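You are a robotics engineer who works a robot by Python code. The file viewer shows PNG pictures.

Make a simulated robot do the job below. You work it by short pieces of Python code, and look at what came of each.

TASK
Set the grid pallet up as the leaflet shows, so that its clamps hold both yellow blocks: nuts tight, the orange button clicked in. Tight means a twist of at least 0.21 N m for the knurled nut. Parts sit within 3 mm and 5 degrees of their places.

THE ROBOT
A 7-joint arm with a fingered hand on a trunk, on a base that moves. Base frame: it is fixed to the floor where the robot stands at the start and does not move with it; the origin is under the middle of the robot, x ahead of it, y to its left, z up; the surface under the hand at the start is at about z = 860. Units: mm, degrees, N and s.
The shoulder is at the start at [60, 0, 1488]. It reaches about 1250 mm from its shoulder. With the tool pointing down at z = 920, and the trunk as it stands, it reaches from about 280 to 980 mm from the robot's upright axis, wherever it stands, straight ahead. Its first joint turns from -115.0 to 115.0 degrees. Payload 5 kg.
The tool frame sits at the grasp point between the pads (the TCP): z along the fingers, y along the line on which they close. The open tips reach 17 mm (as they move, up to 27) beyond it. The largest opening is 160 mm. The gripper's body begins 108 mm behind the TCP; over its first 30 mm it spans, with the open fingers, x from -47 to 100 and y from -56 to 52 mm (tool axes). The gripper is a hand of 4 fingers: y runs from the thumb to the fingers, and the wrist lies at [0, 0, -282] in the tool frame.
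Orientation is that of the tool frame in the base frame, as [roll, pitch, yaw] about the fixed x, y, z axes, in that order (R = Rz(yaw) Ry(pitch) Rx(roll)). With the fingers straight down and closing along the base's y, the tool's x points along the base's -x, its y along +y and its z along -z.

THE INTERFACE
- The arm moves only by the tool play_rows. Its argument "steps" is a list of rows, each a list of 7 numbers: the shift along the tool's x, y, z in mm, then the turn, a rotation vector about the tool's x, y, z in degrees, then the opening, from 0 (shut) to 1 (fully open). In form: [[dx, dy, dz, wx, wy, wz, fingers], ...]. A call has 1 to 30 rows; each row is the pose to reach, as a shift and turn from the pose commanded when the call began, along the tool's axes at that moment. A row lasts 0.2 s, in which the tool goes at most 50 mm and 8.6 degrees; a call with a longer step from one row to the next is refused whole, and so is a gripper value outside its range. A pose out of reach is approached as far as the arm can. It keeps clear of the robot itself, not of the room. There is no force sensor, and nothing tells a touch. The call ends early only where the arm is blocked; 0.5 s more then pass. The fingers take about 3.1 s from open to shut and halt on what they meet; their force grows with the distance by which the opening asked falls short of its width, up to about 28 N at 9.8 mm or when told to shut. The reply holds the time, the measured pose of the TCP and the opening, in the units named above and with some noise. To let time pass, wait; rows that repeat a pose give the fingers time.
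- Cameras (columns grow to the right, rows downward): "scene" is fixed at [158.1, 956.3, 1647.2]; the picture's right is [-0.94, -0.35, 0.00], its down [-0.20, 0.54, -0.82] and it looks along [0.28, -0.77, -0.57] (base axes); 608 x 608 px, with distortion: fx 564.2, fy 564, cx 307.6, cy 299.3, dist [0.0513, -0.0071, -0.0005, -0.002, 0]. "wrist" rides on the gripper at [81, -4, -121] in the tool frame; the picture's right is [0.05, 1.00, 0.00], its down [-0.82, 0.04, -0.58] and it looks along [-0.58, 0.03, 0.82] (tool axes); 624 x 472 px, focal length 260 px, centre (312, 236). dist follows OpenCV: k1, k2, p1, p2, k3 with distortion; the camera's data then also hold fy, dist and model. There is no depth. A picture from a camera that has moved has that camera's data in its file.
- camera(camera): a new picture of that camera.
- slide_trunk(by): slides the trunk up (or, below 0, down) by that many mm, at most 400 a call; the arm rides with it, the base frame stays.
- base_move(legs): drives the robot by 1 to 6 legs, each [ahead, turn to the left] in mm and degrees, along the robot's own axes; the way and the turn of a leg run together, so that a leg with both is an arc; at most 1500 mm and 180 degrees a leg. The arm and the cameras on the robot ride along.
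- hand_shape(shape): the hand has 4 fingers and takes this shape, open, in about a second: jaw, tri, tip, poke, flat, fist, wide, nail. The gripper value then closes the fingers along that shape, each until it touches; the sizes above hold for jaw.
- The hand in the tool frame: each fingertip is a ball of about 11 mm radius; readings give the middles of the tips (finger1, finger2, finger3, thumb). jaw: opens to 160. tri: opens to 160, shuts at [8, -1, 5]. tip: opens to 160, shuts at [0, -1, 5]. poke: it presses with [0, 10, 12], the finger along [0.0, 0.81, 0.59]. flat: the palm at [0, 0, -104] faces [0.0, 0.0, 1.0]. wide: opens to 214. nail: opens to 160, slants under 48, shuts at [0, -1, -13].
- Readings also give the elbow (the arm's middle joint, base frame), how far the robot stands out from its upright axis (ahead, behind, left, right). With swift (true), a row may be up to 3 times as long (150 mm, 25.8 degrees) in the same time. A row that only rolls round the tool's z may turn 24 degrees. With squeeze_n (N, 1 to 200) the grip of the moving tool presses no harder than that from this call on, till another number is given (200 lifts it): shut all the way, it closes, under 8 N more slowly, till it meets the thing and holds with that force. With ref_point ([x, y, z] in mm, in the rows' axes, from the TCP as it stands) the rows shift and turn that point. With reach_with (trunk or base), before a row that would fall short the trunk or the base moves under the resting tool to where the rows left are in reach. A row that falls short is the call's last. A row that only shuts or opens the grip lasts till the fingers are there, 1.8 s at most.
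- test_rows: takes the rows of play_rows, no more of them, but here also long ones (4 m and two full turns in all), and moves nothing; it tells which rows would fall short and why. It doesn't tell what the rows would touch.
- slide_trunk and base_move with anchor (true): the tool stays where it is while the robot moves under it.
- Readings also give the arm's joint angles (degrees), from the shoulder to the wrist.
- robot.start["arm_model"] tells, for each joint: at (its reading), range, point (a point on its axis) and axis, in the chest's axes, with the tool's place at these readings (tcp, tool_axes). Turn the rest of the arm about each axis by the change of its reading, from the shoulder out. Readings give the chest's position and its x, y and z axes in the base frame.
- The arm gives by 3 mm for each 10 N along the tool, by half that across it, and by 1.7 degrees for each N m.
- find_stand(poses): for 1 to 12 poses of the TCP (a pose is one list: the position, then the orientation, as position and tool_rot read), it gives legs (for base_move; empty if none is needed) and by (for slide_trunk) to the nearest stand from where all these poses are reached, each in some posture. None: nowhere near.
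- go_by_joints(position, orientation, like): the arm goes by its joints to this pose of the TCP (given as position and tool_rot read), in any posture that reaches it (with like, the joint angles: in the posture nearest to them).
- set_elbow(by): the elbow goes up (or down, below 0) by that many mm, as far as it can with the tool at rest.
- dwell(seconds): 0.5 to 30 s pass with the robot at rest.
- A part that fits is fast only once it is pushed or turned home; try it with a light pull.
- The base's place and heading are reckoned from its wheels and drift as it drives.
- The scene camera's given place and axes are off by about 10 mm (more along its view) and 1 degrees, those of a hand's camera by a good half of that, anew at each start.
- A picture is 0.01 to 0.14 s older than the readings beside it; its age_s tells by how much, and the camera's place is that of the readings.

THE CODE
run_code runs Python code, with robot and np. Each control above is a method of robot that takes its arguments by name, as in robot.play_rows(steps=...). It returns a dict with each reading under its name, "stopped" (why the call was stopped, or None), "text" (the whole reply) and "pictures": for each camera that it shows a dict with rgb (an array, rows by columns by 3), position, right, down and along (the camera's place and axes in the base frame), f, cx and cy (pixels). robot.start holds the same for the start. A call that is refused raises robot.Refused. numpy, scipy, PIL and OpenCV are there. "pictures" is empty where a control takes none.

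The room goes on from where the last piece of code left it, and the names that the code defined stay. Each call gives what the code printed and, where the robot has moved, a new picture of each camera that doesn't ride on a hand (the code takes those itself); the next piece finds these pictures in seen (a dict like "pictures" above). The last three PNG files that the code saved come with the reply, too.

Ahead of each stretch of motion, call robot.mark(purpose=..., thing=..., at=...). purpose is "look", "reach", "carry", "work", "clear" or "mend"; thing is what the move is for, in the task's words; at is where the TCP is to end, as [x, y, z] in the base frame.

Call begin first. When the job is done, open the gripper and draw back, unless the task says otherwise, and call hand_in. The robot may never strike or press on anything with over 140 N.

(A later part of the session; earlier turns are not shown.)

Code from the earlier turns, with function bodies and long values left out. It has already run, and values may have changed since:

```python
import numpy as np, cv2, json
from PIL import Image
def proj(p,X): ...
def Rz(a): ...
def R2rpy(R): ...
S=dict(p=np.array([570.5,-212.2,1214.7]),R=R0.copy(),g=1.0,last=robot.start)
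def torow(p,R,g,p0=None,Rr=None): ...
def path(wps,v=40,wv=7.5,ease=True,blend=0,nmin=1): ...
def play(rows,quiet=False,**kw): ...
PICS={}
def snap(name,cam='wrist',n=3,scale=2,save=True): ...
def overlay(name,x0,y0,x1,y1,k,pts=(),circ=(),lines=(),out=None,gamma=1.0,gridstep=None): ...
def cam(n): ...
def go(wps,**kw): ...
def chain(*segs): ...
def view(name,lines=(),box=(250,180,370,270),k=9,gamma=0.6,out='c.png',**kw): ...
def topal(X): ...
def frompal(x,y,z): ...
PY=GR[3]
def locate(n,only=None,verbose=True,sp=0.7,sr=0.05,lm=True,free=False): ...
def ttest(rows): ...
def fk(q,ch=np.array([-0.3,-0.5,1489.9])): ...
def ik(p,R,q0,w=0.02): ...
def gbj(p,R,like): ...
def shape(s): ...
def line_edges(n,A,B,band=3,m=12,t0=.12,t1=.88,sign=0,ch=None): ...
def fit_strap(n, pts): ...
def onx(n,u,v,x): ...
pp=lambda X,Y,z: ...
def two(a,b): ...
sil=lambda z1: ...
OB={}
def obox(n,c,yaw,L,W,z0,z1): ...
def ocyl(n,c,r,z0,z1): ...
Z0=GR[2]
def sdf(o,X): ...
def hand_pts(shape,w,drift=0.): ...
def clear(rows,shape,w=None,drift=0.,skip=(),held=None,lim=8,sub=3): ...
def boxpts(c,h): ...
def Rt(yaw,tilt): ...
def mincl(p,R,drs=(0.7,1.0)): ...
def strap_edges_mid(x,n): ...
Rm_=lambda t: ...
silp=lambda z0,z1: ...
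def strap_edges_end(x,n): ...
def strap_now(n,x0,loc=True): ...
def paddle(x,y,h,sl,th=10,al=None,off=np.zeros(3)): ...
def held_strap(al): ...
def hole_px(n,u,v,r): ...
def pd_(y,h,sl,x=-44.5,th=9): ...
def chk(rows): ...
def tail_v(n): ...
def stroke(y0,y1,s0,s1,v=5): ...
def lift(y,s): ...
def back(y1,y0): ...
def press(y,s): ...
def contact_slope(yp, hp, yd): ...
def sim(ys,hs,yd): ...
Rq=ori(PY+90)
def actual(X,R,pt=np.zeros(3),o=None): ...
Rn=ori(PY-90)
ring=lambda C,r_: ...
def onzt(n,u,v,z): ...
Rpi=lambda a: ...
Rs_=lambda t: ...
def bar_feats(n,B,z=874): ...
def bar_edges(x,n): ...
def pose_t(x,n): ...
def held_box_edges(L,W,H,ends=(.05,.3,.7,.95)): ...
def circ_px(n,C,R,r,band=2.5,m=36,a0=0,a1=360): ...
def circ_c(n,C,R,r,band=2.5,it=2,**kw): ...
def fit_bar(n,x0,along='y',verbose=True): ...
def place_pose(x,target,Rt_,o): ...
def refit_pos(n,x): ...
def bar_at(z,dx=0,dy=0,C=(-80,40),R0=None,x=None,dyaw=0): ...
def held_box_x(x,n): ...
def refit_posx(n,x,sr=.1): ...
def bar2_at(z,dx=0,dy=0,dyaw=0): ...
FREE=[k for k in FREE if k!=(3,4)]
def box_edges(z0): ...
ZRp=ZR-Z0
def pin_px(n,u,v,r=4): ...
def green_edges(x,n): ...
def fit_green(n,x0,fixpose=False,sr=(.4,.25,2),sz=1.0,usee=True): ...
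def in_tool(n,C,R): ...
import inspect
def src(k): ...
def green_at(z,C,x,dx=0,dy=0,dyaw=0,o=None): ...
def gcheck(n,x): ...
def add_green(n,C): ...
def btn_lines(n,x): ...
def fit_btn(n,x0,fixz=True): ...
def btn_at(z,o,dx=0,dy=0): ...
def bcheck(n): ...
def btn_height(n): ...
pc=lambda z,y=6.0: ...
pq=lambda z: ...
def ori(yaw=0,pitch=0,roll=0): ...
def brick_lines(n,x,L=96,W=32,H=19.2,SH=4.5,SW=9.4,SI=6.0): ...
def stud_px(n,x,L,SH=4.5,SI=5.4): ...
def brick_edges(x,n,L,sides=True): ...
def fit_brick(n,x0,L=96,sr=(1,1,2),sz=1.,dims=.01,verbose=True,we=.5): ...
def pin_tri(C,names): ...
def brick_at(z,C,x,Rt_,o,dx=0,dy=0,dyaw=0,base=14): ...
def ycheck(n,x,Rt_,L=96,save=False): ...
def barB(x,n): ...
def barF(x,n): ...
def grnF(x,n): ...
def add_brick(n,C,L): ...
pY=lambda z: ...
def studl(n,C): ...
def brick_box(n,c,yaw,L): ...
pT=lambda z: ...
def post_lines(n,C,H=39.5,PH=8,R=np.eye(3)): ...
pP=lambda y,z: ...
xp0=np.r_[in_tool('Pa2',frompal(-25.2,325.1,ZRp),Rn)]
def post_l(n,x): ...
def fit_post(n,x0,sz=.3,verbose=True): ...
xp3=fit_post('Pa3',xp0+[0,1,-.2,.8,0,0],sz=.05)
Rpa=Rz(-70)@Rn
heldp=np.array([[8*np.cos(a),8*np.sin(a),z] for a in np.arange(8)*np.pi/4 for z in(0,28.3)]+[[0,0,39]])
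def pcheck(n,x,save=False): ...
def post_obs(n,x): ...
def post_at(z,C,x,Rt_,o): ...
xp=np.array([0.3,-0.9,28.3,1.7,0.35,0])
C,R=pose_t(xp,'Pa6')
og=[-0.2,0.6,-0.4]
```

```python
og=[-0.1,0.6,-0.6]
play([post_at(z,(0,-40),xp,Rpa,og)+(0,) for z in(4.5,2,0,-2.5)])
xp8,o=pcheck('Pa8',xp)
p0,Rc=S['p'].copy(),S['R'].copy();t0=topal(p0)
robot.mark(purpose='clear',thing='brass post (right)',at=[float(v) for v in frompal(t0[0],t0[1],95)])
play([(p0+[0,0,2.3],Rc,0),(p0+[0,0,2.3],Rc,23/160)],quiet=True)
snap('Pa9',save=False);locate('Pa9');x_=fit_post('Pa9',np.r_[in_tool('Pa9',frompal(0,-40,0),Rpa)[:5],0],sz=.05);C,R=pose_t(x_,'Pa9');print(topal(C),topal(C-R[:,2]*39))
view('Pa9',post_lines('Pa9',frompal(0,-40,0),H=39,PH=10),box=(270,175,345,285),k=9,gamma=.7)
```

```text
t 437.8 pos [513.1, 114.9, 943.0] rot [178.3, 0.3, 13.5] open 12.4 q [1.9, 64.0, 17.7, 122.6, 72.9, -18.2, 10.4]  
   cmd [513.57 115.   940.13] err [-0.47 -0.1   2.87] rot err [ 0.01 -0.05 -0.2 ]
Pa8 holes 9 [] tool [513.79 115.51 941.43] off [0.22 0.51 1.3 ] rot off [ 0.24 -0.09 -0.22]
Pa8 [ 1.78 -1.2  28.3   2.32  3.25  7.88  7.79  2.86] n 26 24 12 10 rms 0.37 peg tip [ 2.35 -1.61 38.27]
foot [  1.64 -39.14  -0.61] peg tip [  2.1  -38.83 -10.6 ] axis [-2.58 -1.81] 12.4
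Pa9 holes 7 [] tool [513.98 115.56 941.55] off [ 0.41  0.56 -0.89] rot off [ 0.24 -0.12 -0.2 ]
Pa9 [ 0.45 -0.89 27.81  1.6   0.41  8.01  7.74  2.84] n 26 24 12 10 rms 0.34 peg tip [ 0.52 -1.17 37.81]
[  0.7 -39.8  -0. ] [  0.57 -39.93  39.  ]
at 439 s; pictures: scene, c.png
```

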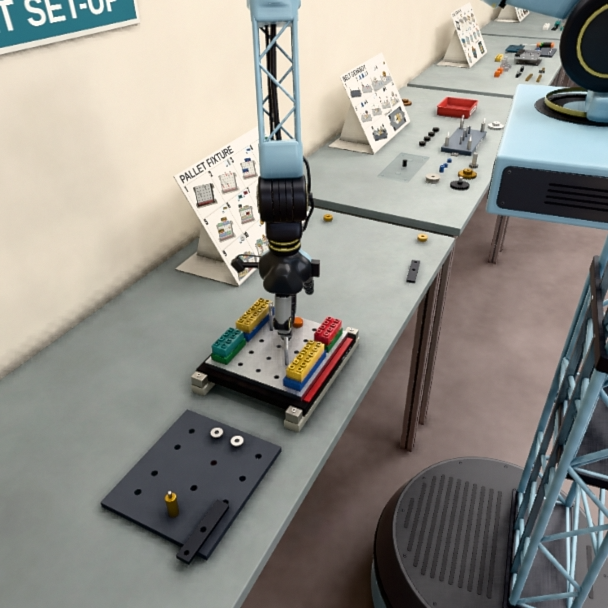

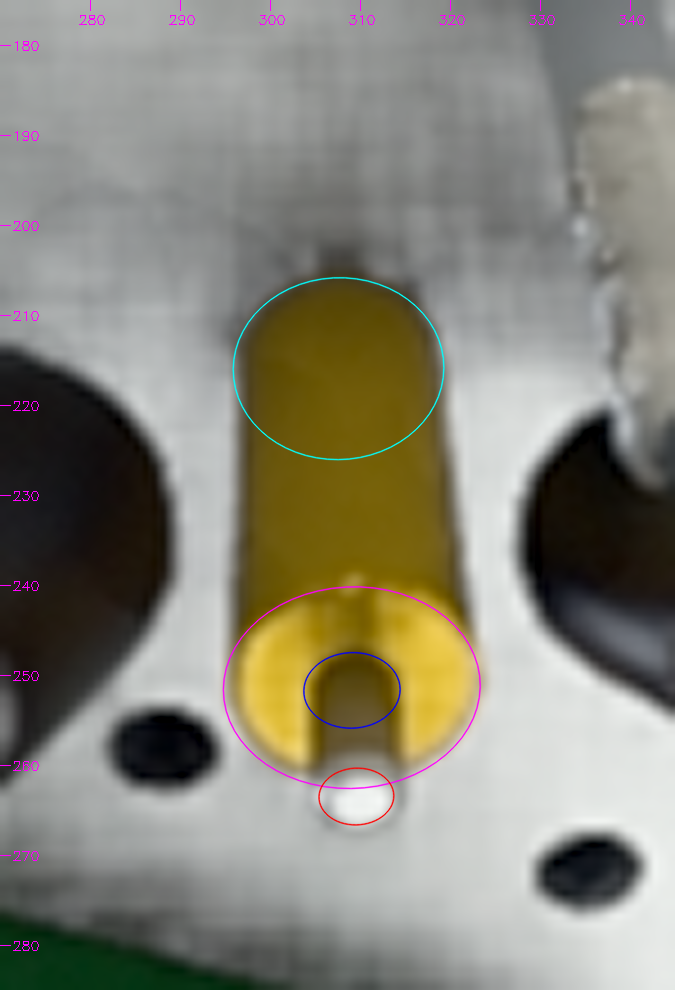

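```python
ocyl('postR',frompal(0,-40,0),8,Z0,Z0+39);ocyl('postRpin',frompal(0,-40,0),3,Z0,Z0+49.5);FREE.remove((3,2))
w=24/160
rows=path([(frompal(t0[0],t0[1],70),Rc,w),(frompal(0,-20,98),Rpa,w),(frompal(-8,130,96),Rz(-40)@Rn,30/160),(pP(350,92),Rz(-3)@Rn,33/160),(pP(375,62),Rn,33/160)],v=40,blend=.6)
clear([(S['p'],S['R'],23/160)]+rows+[(pP(375,29),Rn,26/160)],'tip',drift=1,lim=12);print(len(rows),ttest(rows))
robot.mark(purpose='reach',thing='brass post (left)',at=[float(v) for v in pP(375,29)])
play(rows)
snap('Pb1',save=False);o=locate('Pb1')
uv,r_,rms,C=circ_c('Pb1',frompal(-25,375,ZRp+39),np.eye(3),8.0,band=2);print(topal(C),r_,rms)
```

```text
clear: orange-f20 3.2@0, postR-th0 3.2@0, postR-f20 4.3@0, post1-th0 4.9@15, post1-f20 5.6@15, postRpin-f20 7.0@2, postRpin-th0 8.2@0, plate-thnail 8.7@0, tray-thnail 9.8@15, post1pin-th0 9.9@15, tray-f2nail 10.0@15, plate-f2nail 10.3@0, post1pin-f20 10.6@15
14 every row is in reach
t 442.9 pos [534.7, 532.0, 935.0] rot [-180.0, 0.2, 83.5] open 31.2 q [-20.8, 80.1, 41.2, 85.7, 109.3, -43.6, -79.9]  
   cmd [535.37 530.4  934.  ] err [-0.67  1.6   1.  ] rot err [-0.2   0.02 -0.21]
Pb1 holes 0 ['w0', 'w1'] tool [534.71 530.97 933.79] off [-0.67  0.57 -0.21] rot off [-0.35  0.06 -0.19]
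[-25.2  375.18  -2.72] 7.817909670108625 0.42018289385528507
at 443 s; pictures: scene
```

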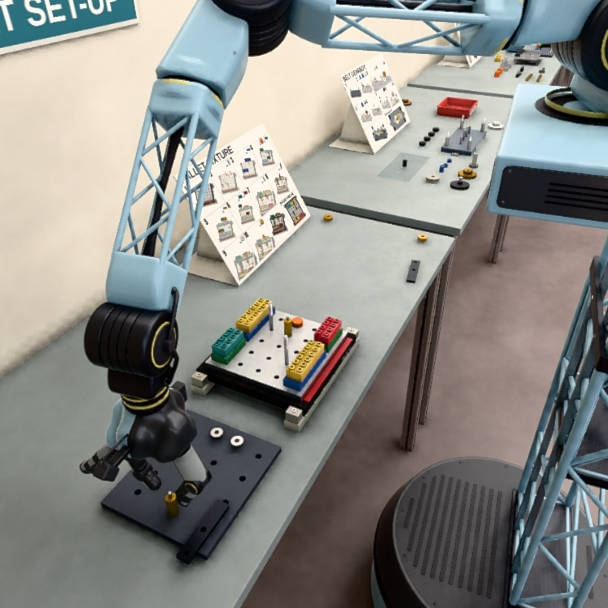

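```python
og=np.array([0.2,0.5,-0.3])
pg=frompal(-25.2,375.1,ZRp+29)-Rn@[0.0,-0.8,0]-og
go([(pg,Rn,26/160)],v=13)
snap('Pb2',save=False);o=locate('Pb2');xq0=np.r_[in_tool('Pb2',frompal(-25.2,375.1,ZRp),Rn)[:5],0];print(xq0);xq2=fit_post('Pb2',xq0,sz=.05)
r=play([(pg,Rn,0)],squeeze_n=12);print(r['fingertips'])
snap('Pb3',save=False);xq3=fit_post('Pb3',xq2+[0,0,-.2,.5,0,0],sz=.05)
OB.pop('post1');OB.pop('post1pin')
Rpb=Rz(72)@Rn
pH,RH=place_pose(xq3,frompal(0,40,20),Rpb,np.array([0.1,0,-0.3]));tp_=topal(pH)
rows=chain(([(pg+[0,0,16],Rn,0)],dict(v=6,ease=False)),([(frompal(-22,355,40),Rz(4)@Rn,0),(frompal(-5,200,85),Rz(45)@Rn,0),(frompal(0,70,88),RH,0),(frompal(tp_[0],tp_[1],74),RH,0),(pH,RH,0)],dict(v=34,blend=.7)))
clear(rows[3:]+[(pH-[0,0,20],RH,0)],'tip',w=13,drift=1,held=heldp,lim=16);clear([(pH-[0,0,20],RH,0),(pH+[0,0,20],RH,0)],'tip',w=24,drift=1,lim=14);print(len(rows),ttest(rows))
```

```text
t 444.2 pos [534.6, 530.7, 901.8] rot [-180.0, 0.2, 83.5] open 25.2 q [-21.5, 83.1, 40.2, 83.4, 107.9, -42.5, -79.7]  
   cmd [534.63 530.46 901.3 ] err [-0.03  0.24  0.5 ] rot err [-0.2   0.02 -0.21]
Pb2 holes 0 ['w0', 'w1'] tool [534.19 530.56 900.44] off [-0.44  0.09 -0.86] rot off [-0.26  0.13 -0.2 ]
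[ 0.61 -0.16 28.44 -0.1   0.27  0.  ]
Pb2 [-0.64 -0.09 28.43 -0.38 -1.42  7.71  8.08  2.82] n 28 24 12 10 rms 0.16 peg tip [-0.89 -0.03 38.43]
t 445.3 pos [535.7, 531.2, 900.6] rot [-180.0, 0.2, 83.5] open 12.3 q [-21.6, 83.2, 40.2, 83.3, 107.9, -42.4, -79.7]  
   cmd [534.63 530.46 901.3 ] err [ 1.07  0.74 -0.7 ] rot err [-0.2   0.02 -0.21]
[[29.9, 121.0, -12.6], [-0.1, 15.8, 5.4], [-30.1, 121.2, -12.0], [-0.8, -18.5, 4.5]]
Pb3 [-0.51 -0.73 28.23  0.82 -0.15  7.77  7.88  2.65] n 28 22 10 10 rms 0.12 peg tip [-0.53 -0.87 38.23]
clear: plate-held -3.8@14, frame-held 1.5@14, plate-thnail 9.0@14, plate-f2nail 9.8@14, tealB-f31 11.2@14
clear: plate-thnail 8.9@0, plate-f2nail 9.8@0, tealB-f31 11.2@0
17 every row is in reach
at 445 s; pictures: scene
```

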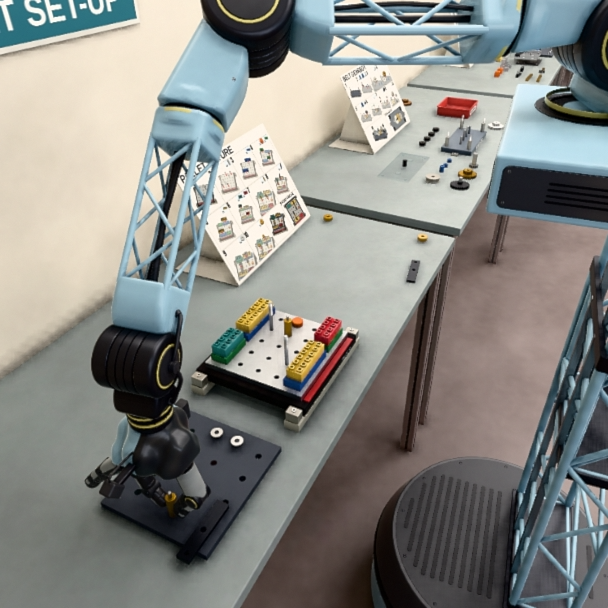

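```python
robot.mark(purpose='carry',thing='brass post (left)',at=[float(v) for v in pH-[0,0,20]])
r=play(rows);print(r['fingertips'])
xq4,o=pcheck('Pb4',xq3)
xq=(xq3+xq4)/2;xq[[1,3]]=xq4[[1,3]]
og=np.array([0,0.3,-0.4])+0.3*(o-[0,0.3,-0.4])
go([post_at(13,(0,40),xq,Rpb,og)+(0,)],v=3.5)
xq5,o=pcheck('Pb5',xq,save=True);C,R=pose_t(xq,'Pb5');print(topal(C+R@[0,0,10]))
view('Pb5',post_l('Pb5',xq)+[(proj(cam('Pb5'),frompal(0,40,0)+5.15*np.c_[np.cos(np.linspace(0,6.3,50)),np.sin(np.linspace(0,6.3,50)),np.zeros(50)]),(0,255,0))],box=(280,185,335,275),k=12,gamma=.7)
```

```text
t 449.1 pos [521.8, 197.1, 962.0] rot [179.2, -0.3, 155.4] open 12.4 q [9.2, 68.8, 34.5, 119.9, 82.0, -31.4, -141.3]  
   cmd [521.99 195.68 962.26] err [-0.19  1.42 -0.26] rot err [ 0.04  0.14 -0.31]
[[29.5, 95.1, 4.3], [-0.1, 15.8, 5.4], [-29.4, 95.9, 3.7], [-0.8, -18.5, 4.5]]
Pb4 holes 5 ['w0', 'w1'] tool [521.95 196.44 961.19] off [-0.04  0.76 -1.07] rot off [-0.05  0.17 -0.42]
Pb4 [-0.65 -0.77 28.23  2.12 -0.06  7.83  7.78  2.94] n 27 24 12 10 rms 0.3 peg tip [-0.66 -1.14 38.22]
foot [-0.18 40.62 19.23] peg tip [-0.29 40.4   9.23] axis [0.66 1.27] 12.4
t 450.2 pos [520.7, 195.6, 956.0] rot [178.3, -0.1, 155.9] open 12.4 q [9.4, 69.4, 34.1, 120.1, 78.7, -30.8, -139.2]  
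   cmd [521.76 194.74 955.56] err [-1.06  0.86  0.44] rot err [-0.39  0.17  0.19]
Pb5 holes 5 ['w0', 'w1'] tool [520.88 195.66 955.13] off [-0.88  0.92 -0.44] rot off [-0.53  0.08  0.03]
Pb5 [-0.52 -0.77 28.23  2.15  0.16  7.86  7.77  2.93] n 27 24 12 10 rms 0.33 peg tip [-0.49 -1.15 38.22]
foot [-0.99 40.14 13.17] peg tip [-1.04 40.06  3.17] axis [0.28 0.47] 12.4
[-0.93 40.03  3.17]
at 450 s; pictures: scene, Pb5.png, c.png
```

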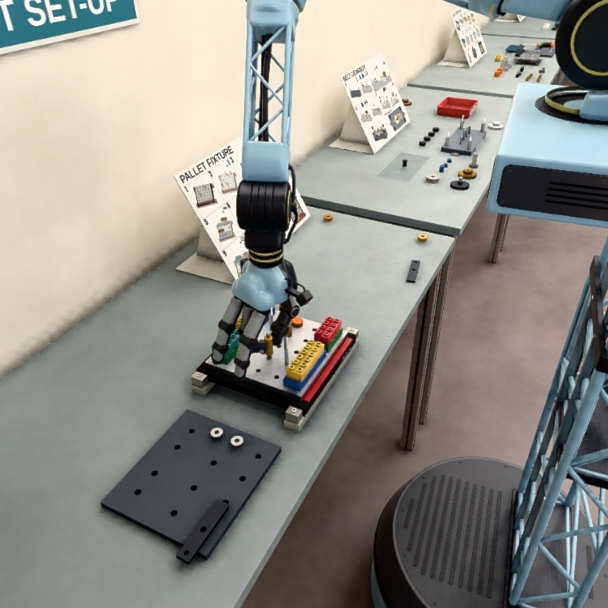

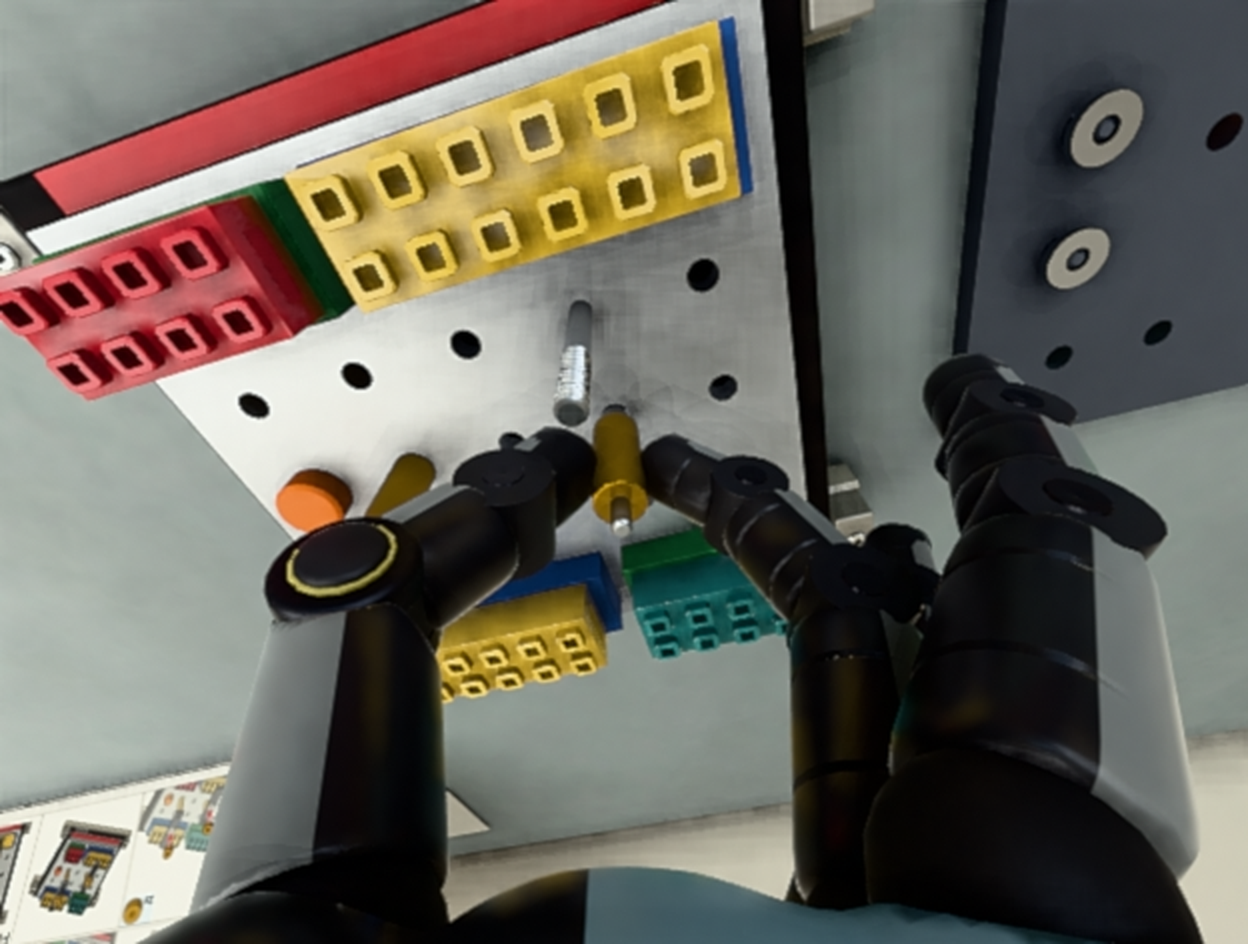

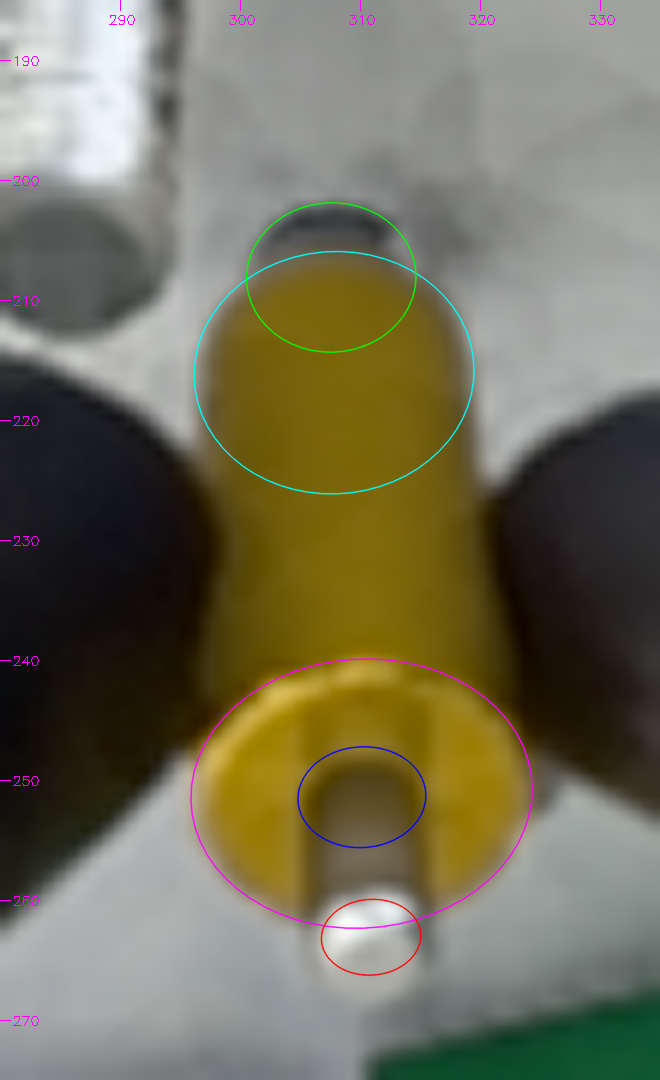

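```python
xq[0]-=0.3;og=[-0.6,0.7,-0.5]
play([post_at(z,(0,40),xq,Rpb,og)+(0,) for z in(12.3,11.3,10,8.5,7)])
xq6,o=pcheck('Pb6',xq5)
if o[2]<0.6 and np.abs(xq6[:2]-xq5[:2]).max()<0.9:
    play([post_at(z,(0,40),xq,Rpb,og)+(0,) for z in(4.5,2,0,-2.5)])
    xq7,o=pcheck('Pb7',xq5)
```

```text
t 451.4 pos [522.6, 194.0, 949.4] rot [178.0, -0.4, 155.7] open 12.4 q [9.6, 70.1, 33.8, 119.6, 78.2, -30.2, -139.3]  
   cmd [522.08 194.6  949.46] err [ 0.52 -0.6  -0.06] rot err [ 0.01  0.32 -0.01]
Pb6 holes 5 ['w0', 'w1'] tool [521.69 195.06 949.05] off [-0.39  0.46 -0.41] rot off [-0.07  0.24  0.02]
Pb6 [-0.5  -0.65 28.23  2.04  0.21  7.93  7.77  2.95] n 26 20 11 10 rms 0.35 peg tip [-0.46 -1.01 38.22]
foot [-0.2  39.97  7.1 ] peg tip [-0.29 39.98 -2.9 ] axis [ 0.5  -0.07] 12.4
t 452.4 pos [522.3, 194.5, 943.1] rot [178.0, -0.4, 155.7] open 12.6 q [9.4, 70.9, 33.4, 119.1, 77.2, -30.1, -138.6]  
   cmd [522.08 194.6  939.96] err [ 0.22 -0.1   3.14] rot err [ 0.01  0.32 -0.01]
Pb7 holes 5 ['w0', 'w1'] tool [521.82 194.76 941.01] off [-0.26  0.16  1.05] rot off [-0.03  0.28  0.  ]
Pb7 [-0.58 -0.   28.23  1.05  0.47  8.03  7.89  2.95] n 28 17 12 10 rms 0.41 peg tip [-0.5  -0.19 38.23]
foot [ 0.21 40.29 -0.93] peg tip [  0.13  40.49 -10.92] axis [ 0.49 -1.13] 12.6
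at 452 s; pictures: scene
```

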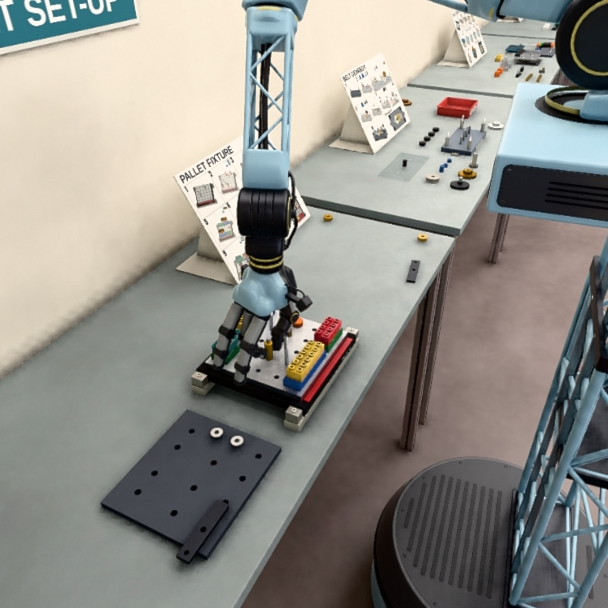

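```python
p0,Rc=S['p'].copy(),S['R'].copy();t0=topal(p0)
robot.mark(purpose='clear',thing='brass post (left)',at=[float(v) for v in frompal(t0[0],t0[1],90)])
play([(p0+[0,0,2.3],Rc,0),(p0+[0,0,2.3],Rc,24/160)],quiet=True)
snap('Pb8',save=False);locate('Pb8');x_=fit_post('Pb8',np.r_[in_tool('Pb8',frompal(0,40,0),Rpb)[:5],0],sz=.05);C,R=pose_t(x_,'Pb8');print(topal(C),topal(C-R[:,2]*39))
ocyl('postL',frompal(0,40,0),8,Z0,Z0+39);ocyl('postLpin',frompal(0,40,0),3,Z0,Z0+49.5);FREE.remove((1,2))
pS=frompal(-86,379.5,ZRp+30)
rows=path([(frompal(t0[0],t0[1],72),Rc,24/160),(frompal(-10,110,92),Rz(20)@Rpb,w),(frompal(-70,320,60),Rz(-8)@Rq,w),(pS,Rq,w)],v=36,blend=.6)
print(len(rows));print(robot.test_rows(steps=[torow(*x) for x in rows])['text'])
for q0 in([-17,78,40,92,105,-40,-160],[-55,72,-25,93,57,29,-160],[-40,70,0,100,0,0,-140],[-55,72,-25,93,-120,-29,0]): print(ik(pS,Rq,np.array(q0,float)))
print([ (j['range']) for j in robot.start['arm_model']['joints']] if 'joints' in robot.start['arm_model'] else robot.start['arm_model'].keys())
for n in('E1','Q6','R18','R10'): print(n,R2rpy(PICS[n]['cR']).round(0),topal(PICS[n]['cp']).round(0))
```

```text
Pb8 holes 5 ['w0', 'w1'] tool [522.03 194.74 941.17] off [-0.05  0.14 -1.09] rot off [-0.04  0.3   0.01]
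Pb8 [-0.18 -0.4  27.45  1.55 -0.1   7.85  7.74  2.9 ] n 28 20 12 10 rms 0.45 peg tip [-0.2  -0.67 37.44]
[-0.1  40.01  0.  ] [-0.01 39.68 39.  ]
19
every row is in reach
fingertips at the last pose, as now bent (base frame): [[353.0, 526.0, 912.0], [452.0, 545.0, 896.0], [358.0, 586.0, 912.0], [498.0, 540.0, 898.0]]
(array([ -65.53,   73.88,  -17.66,   88.53,   44.07,   24.78, -154.54]), np.float64(0.02005508100215741))
(array([ -68.9 ,   75.06,  -22.38,   88.52,   52.66,   27.57, -160.14]), np.float64(0.001317335965998482))
(array([ -54.2 ,   71.98,   -2.14,   88.52,    6.1 ,   19.62, -125.92]), np.float64(0.004356706815032533))
(array([ -71.67,   76.28,  -26.3 ,   88.51, -121.1 ,  -30.19,   16.19]), np.float64(0.004226248109099318))
dict_keys(['at', 'range', 'point', 'axis', 'slides', 'tcp', 'tool_axes'])
E1 [-180.    0.  -96.] [-50. 175.   9.]
Q6 [ 178.    8. -105.] [-45. 229.  -5.]
R18 [ 178.    7. -106.] [-44. 203.  -3.]
R10 [178. -12. -96.] [-14. 120.   8.]
at 454 s; pictures: scene
```

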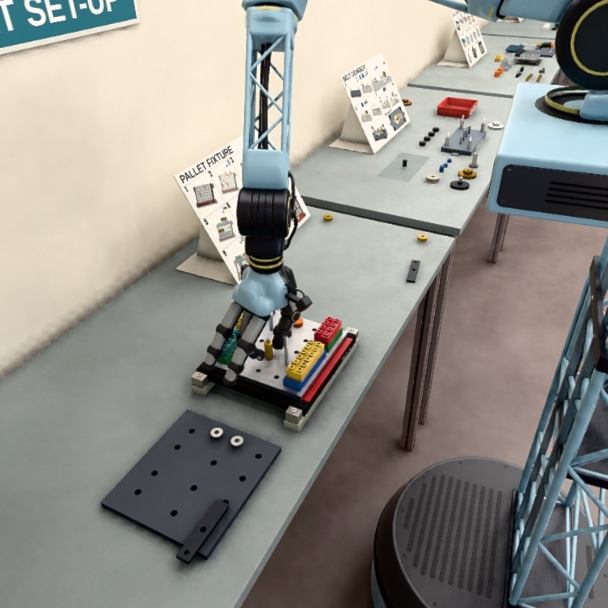

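```python
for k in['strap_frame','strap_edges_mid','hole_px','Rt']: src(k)
for n in['R1','R2','R3','R4','R5','R6','R7','R8','R9']:
    if n in PICS:
        P=PICS[n];t=P.get('tips');print(n,R2rpy(P['cR']).round(0),P['cp'].round(1),None if t is None else np.round(t).astype(int).tolist())
ims=[overlay(n,240,130,380,330,4,gamma=.5,out='t.png') for n in('R2','R3','R4')]
Image.fromarray(np.hstack(ims)).save('c.png')
```

```text
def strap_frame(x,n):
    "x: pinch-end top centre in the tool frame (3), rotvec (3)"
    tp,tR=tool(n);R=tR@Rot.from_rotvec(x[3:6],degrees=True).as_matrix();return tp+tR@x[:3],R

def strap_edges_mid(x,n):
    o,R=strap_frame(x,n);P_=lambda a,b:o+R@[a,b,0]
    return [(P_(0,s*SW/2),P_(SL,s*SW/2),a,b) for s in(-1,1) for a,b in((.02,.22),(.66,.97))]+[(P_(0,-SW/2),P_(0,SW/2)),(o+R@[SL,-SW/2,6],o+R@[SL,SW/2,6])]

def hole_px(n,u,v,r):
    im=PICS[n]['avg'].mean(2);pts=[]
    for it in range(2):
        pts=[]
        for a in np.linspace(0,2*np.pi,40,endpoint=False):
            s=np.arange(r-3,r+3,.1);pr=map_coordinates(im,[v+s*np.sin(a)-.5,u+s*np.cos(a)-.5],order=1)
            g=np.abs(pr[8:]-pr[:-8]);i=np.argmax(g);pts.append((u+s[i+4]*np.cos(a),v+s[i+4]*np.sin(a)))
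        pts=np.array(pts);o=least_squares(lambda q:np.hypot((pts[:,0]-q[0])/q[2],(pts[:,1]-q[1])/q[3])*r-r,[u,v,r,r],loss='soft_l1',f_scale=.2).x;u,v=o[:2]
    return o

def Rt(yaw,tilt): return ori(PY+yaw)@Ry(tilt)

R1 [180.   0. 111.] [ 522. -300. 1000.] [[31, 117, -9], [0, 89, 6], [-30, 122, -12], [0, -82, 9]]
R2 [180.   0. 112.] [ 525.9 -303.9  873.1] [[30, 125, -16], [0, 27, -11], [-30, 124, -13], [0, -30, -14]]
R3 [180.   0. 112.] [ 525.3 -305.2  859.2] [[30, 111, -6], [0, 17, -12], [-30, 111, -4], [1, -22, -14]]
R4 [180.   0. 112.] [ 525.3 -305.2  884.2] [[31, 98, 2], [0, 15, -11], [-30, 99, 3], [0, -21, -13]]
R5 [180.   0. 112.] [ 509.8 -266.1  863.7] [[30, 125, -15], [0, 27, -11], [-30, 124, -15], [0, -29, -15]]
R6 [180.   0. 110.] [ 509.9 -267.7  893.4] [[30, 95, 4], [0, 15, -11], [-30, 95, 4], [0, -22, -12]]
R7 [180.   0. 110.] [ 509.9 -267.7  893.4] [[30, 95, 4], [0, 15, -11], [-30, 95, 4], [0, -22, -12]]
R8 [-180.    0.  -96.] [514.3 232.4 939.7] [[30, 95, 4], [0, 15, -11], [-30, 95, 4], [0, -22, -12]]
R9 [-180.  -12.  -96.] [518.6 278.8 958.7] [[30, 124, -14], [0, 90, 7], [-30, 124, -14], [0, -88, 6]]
at 454 s; pictures: t.png, c.png
```

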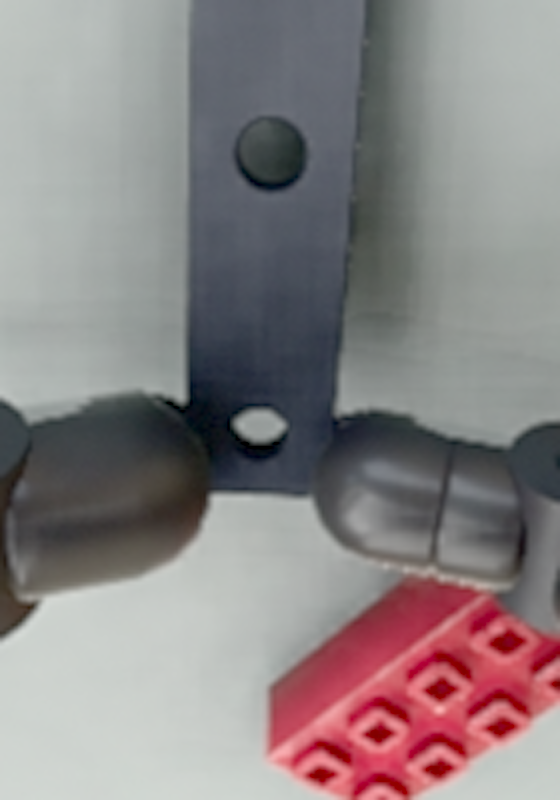

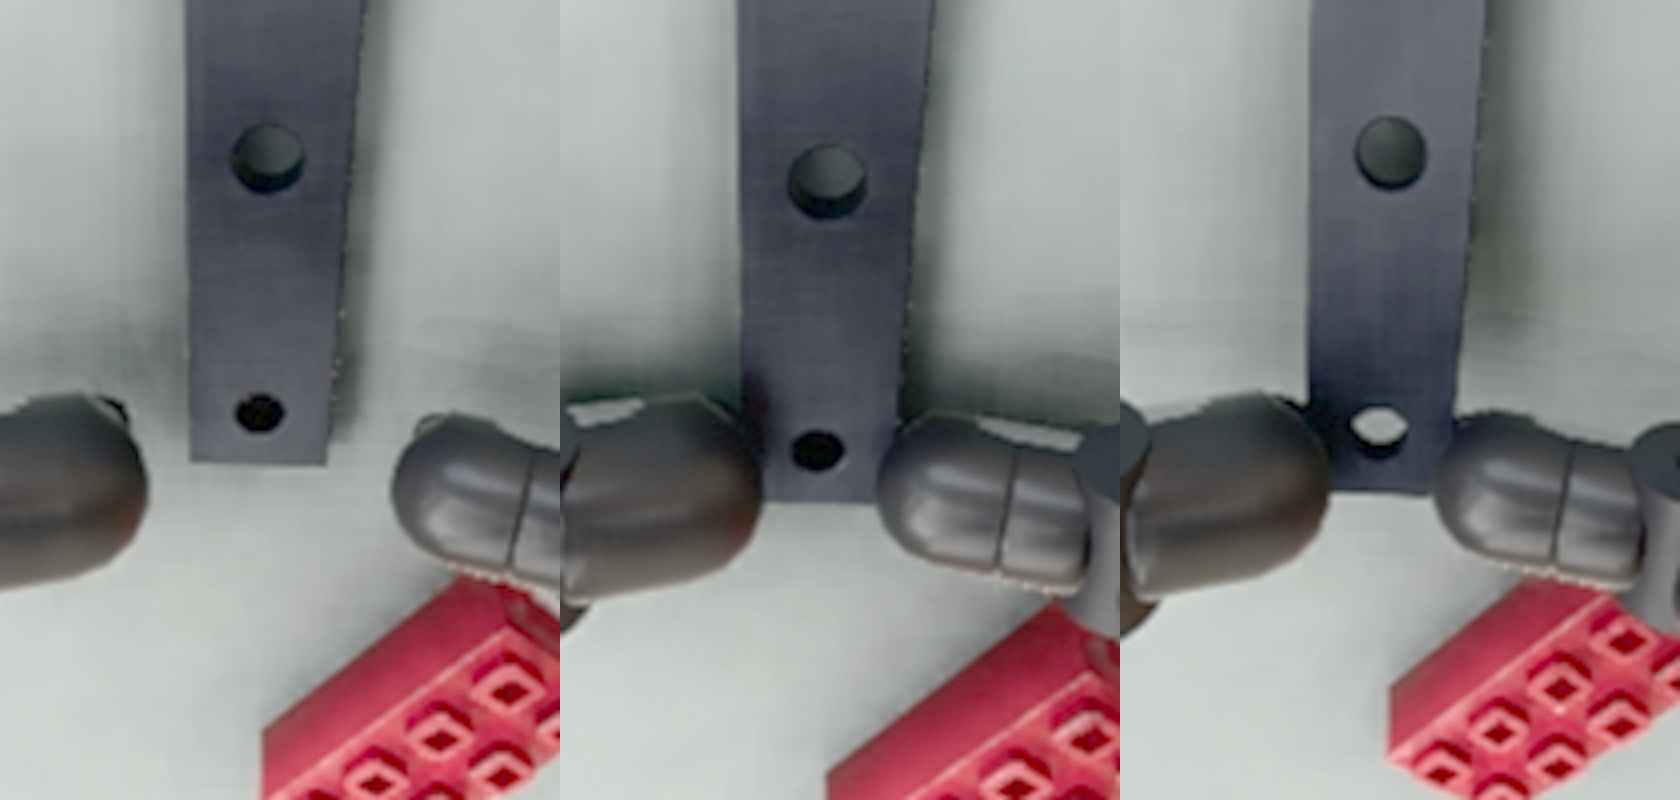

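```python
ims=[overlay(n,250,130,370,320,5,gamma=.5,out='t.png') for n in('R5','R6','R8')]
Image.fromarray(np.hstack(ims)).save('c.png')
def strap_w(x,n):
    "x: middle hole's top centre (pallet x,y), direction to the nose (pallet deg), top z, nose length, tail length, width"
    c_=frompal(x[0],x[1],x[3]);R=Rz(PY+x[2]);P_=lambda a,b:c_+R@[a,b*x[6]/2,0]
    return [(P_(x[4],1),P_(-x[5],1),.05,.95),(P_(x[4],-1),P_(-x[5],-1),.05,.95),(P_(-x[5],1),P_(-x[5],-1),.1,.9)]
for n in('Pa1','Pb1','Pb2','L1'):
    out=[]
    for y,r_ in((380,4.5),(420.3,3.25)):
        try:
            uv,rr,rms,C=circ_c(n,frompal(-86,y,ZRp+6),np.eye(3),r_,band=3);out.append((topal(C)[:2].round(2).tolist(),round(rr,2),round(rms,2)))
        except Exception as e: out.append(None)
    print(n,out)
overlay('Pb1',170,60,270,280,6,gamma=.5,out='t.png',lines=[(proj(cam('Pb1'),[frompal(-86+a,y,ZRp+6) for a,y in((11,328.2),(11,430.5),(-11,430.5),(-11,328.2),(11,328.2))]),(255,0,255))]);
```

```text
Pa1 [([-86.4, 381.75], np.float64(4.82), 0.12), ([-85.66, 421.42], np.float64(3.3), 0.35)]
Pb1 [([-85.82, 380.9], np.float64(4.67), 0.09), ([-85.46, 421.21], np.float64(4.14), 0.14)]
Pb2 [([-86.01, 380.37], np.float64(4.77), 0.06), ([-85.85, 420.83], np.float64(4.11), 0.09)]
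L1 [([-86.73, 380.92], np.float64(4.72), 0.05), ([-87.28, 420.79], np.float64(3.34), 0.25)]
at 454 s; pictures: c.png, t.png
```

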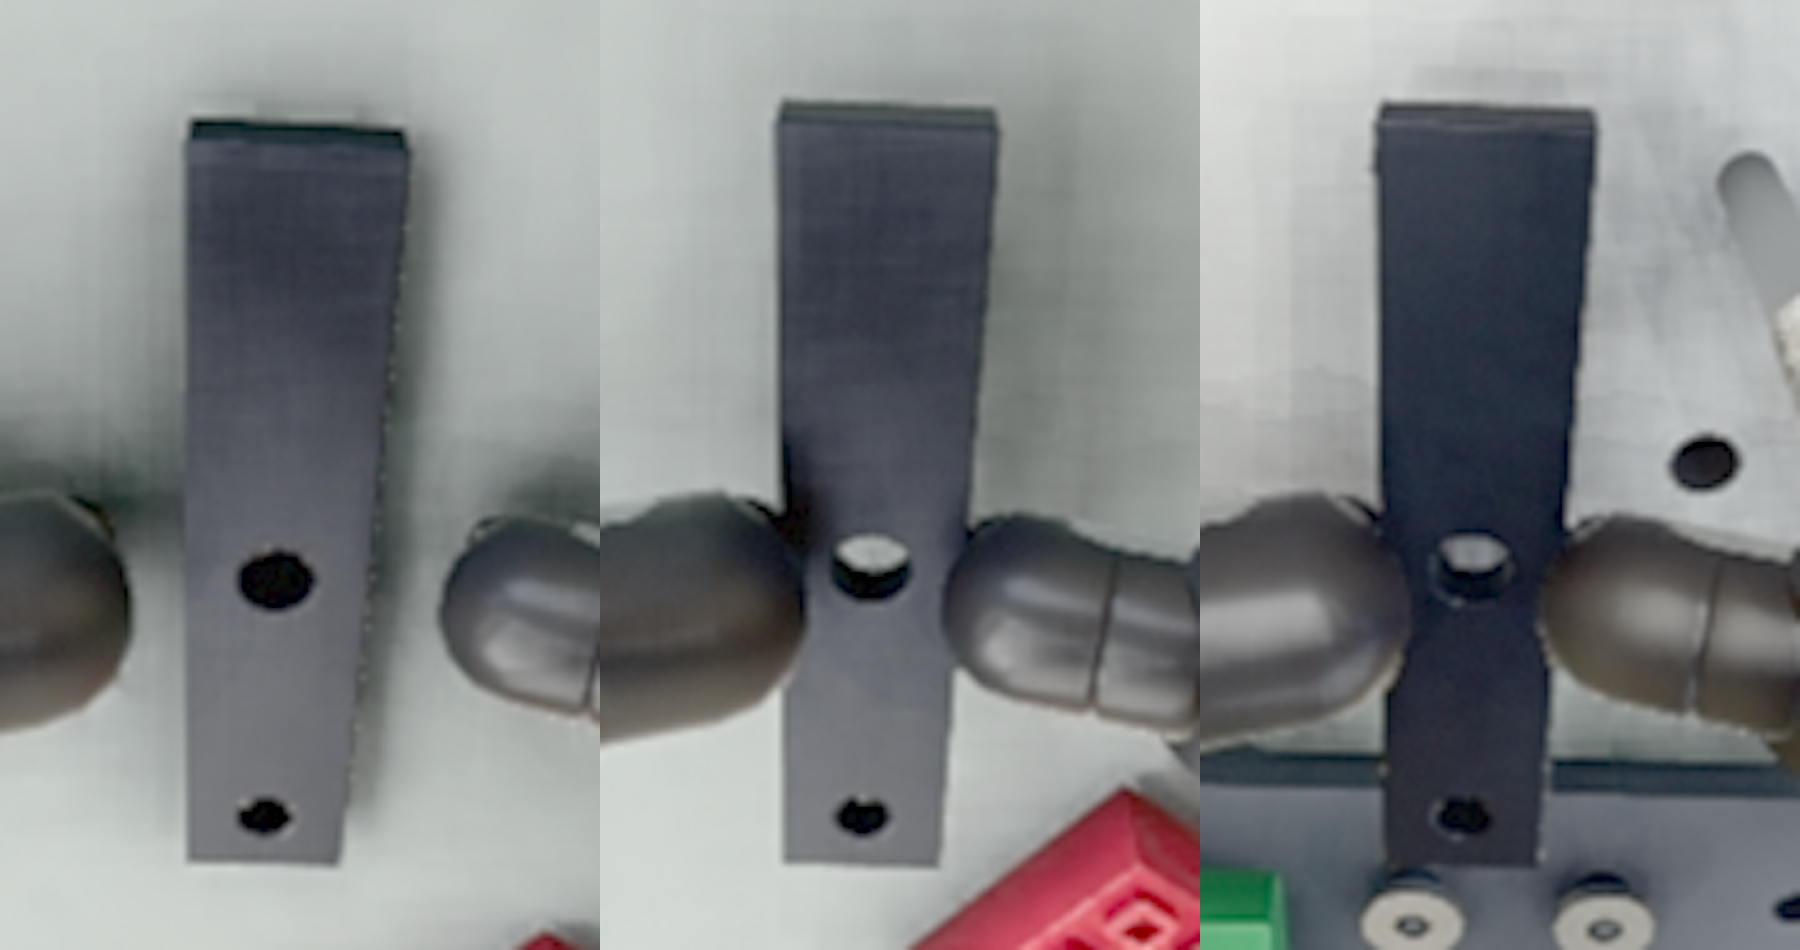

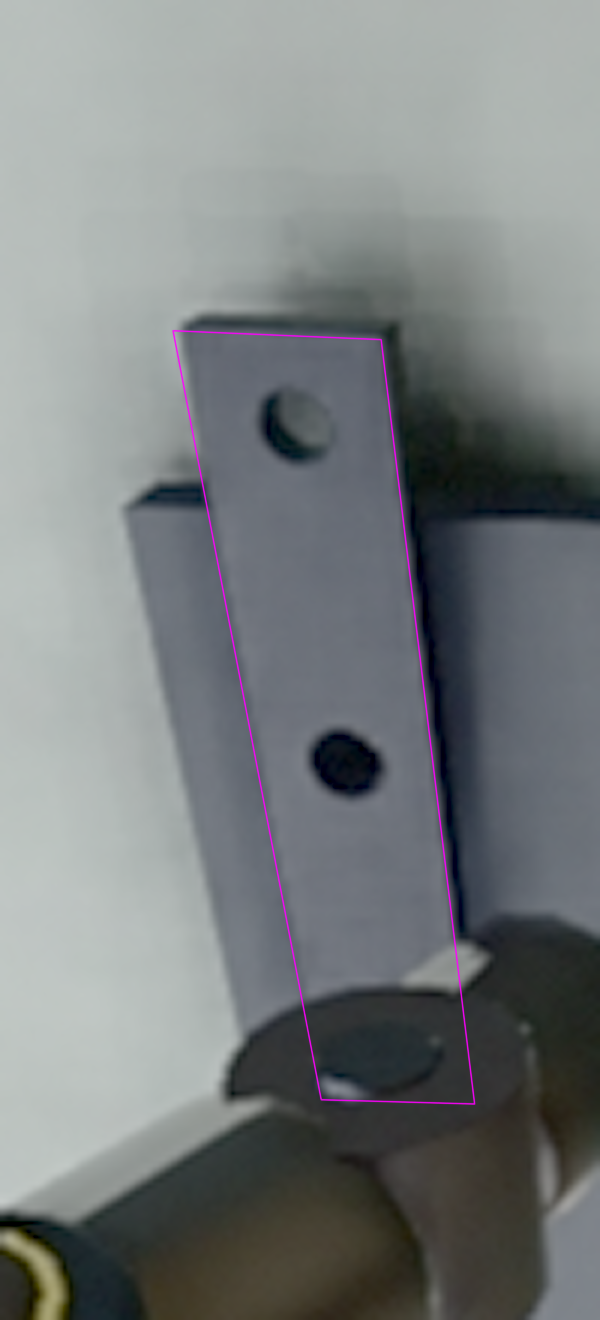

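```python
SC=frompal(-86.2,380.8,ZRp);Rs1=Rz(-0.5)@Rq
pS=lambda z:SC+[0,0,z]-Rs1@[0,-1.8,0]
pa=frompal(-12,125,100);Ra=Rz(20)@Rpb
rowsA=path([(frompal(t0[0],t0[1],70),Rc,26/160),(frompal(-4,70,92),Rz(8)@Rpb,36/160),(pa,Ra,56/160)],v=30,blend=.6)
clear([(S['p'],S['R'],24/160)]+rowsA,'tip',drift=1,lim=10)
S_=dict(S);S['p'],S['R'],S['g']=pa,Ra,1.0
rowsB=path([(frompal(-60,290,70),Rz(-28)@Rq,80/160),(pS(60),Rs1,36/160),(pS(24),Rs1,33/160)],v=24,wv=7,blend=.8)
S.update(S_)
clear([(pa,Ra,1.)]+rowsB[:5],'tip',w=160,lim=20);clear(rowsB[-3:]+[(pS(0),Rs1,33/160)],'nail',lim=12);print(len(rowsA),len(rowsB),ttest(rowsA+rowsB+[(pS(0),Rs1,33/160)]))
```

```text
clear: postL-f20 3.0@0, postL-th0 5.4@0, postLpin-f20 8.0@0, plate-thnail 8.3@0, postLpin-th0 9.7@2
clear: all >20
clear: tray-f2nail -0.4@3, tray-thnail 0.5@3, strap1-th0 5.6@3, strap1-f20 9.2@3, table-f2nail 11.5@3
6 16 would fall short: row 9, 10, 11, 12, 13, 14, 15, 16, 17, 18, 19, 20, 21, 22, 23 (row 9: joint 7 at its end (1 is at the shoulder); short by 23.0 mm and 8.0 degrees; anoth
at 454 s; pictures: scene
```

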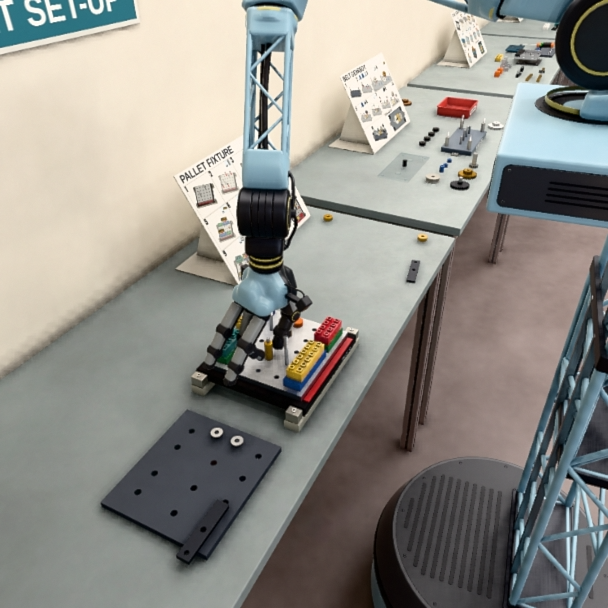

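```python
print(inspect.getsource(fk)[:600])
qa=np.array(S['last']['joint angles'])
pa=frompal(-8,100,102);Ra=Rz(5)@Rpb
rowsA=path([(frompal(t0[0],t0[1],70),Rc,26/160),(frompal(-3,62,94),Rz(2)@Rpb,36/160),(pa,Ra,50/160)],v=30,blend=.6)
for rw in rowsA: qa,_=ik(rw[0],rw[1],qa)
pb=pS(100);qb,e_=ik(pb,Rs1,np.array([-54,70,-2,90,6,20,-126.]));print(qa,qb,e_)
jr=[]
for s in np.linspace(0,1,15):
    p_,R_=fk(qa+(qb-qa)*s)[:2];jr.append((p_,R_,1.0));print(topal(p_).round(0),R2rpy(R_).round(0))
clear(jr,'tip',lim=40);print(ttest(rowsA))
```

```text
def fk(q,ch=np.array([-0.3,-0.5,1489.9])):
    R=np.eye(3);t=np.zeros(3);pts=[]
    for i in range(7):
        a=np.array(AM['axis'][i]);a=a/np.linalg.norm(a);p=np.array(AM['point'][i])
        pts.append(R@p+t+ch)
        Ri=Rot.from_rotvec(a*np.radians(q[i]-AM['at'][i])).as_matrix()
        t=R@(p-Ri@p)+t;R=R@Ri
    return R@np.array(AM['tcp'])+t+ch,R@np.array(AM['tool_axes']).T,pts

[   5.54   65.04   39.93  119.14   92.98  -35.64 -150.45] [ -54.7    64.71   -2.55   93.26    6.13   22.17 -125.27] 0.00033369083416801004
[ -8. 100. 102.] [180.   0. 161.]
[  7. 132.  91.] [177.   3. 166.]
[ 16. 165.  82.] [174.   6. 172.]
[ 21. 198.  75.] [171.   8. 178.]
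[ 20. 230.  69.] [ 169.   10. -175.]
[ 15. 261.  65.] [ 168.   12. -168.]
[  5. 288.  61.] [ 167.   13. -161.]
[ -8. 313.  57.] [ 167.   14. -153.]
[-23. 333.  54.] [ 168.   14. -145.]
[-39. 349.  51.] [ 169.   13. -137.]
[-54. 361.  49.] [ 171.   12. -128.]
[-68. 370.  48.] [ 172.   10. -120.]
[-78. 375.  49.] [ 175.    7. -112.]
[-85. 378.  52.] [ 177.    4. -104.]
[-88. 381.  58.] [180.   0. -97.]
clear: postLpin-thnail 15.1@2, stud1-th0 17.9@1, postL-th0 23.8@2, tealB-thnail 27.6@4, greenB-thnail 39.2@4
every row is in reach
at 454 s; pictures: scene
```

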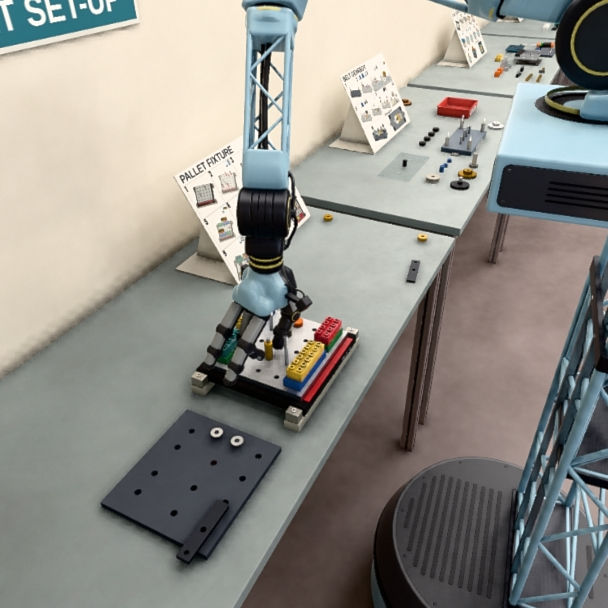

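```python
play(rowsA,quiet=True)
robot.mark(purpose='reach',thing='black strap (front clamp)',at=[float(v) for v in pS(0)])
gbj(pb,Rs1,qb)
shape('nail')
rows=path([(pS(60),Rs1,90/160),(pS(22),Rs1,33/160)],v=6.5,ease=False)
play(rows)
snap('Sa1');o=locate('Sa1');print(S['last']['fingertips'])
for y,r_ in((380.8,4.6),(421,3.6)):
    uv,rr,rms,C=circ_c('Sa1',frompal(-86,y,ZRp+6),np.eye(3),r_,band=3);print(topal(C).round(2),round(rr,2),round(rms,2),in_tool('Sa1',C,Rq)[:3])
```

```text
t 460.9 pos [472.4, 543.3, 973.0] rot [179.9, 0.3, -96.7] open 49.0 q [-53.6, 64.4, -1.1, 93.6, 3.1, 21.9, -122.9]  
None [-53.6, 64.4, -1.1, 93.6, 3.1, 21.9, -122.9]
None [[30.5, 124.6, -14.7], [0.0, 89.1, 6.9], [-29.5, 122.6, -12.2], [0.2, -89.8, 5.6]]
t 464.7 pos [472.2, 543.7, 893.9] rot [180.0, 0.2, -96.9] open 45.7 q [-53.1, 72.5, -0.4, 88.2, 1.7, 19.1, -121.8]  
   cmd [472.24 543.62 894.  ] err [-0.04  0.08 -0.1 ] rot err [ 0.2  -0.02 -0.11]
Sa1 holes 0 [] tool [472.38 544.38 894.46] off [0.13 0.76 0.46] rot off [ 0.25 -0.01 -0.07]
[[30.5, 124.6, -14.7], [-0.6, 29.7, -11.6], [-29.5, 121.0, -11.9], [-0.4, -31.4, -15.0]]
[-84.99 382.72 -35.72] 4.76 0.24 [-1.09 -2.95 16.46]
[-85.03 423.6  -35.72] 3.6 0.24 [-41.96  -2.51  16.64]
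at 465 s; pictures: scene, Sa1.png
```

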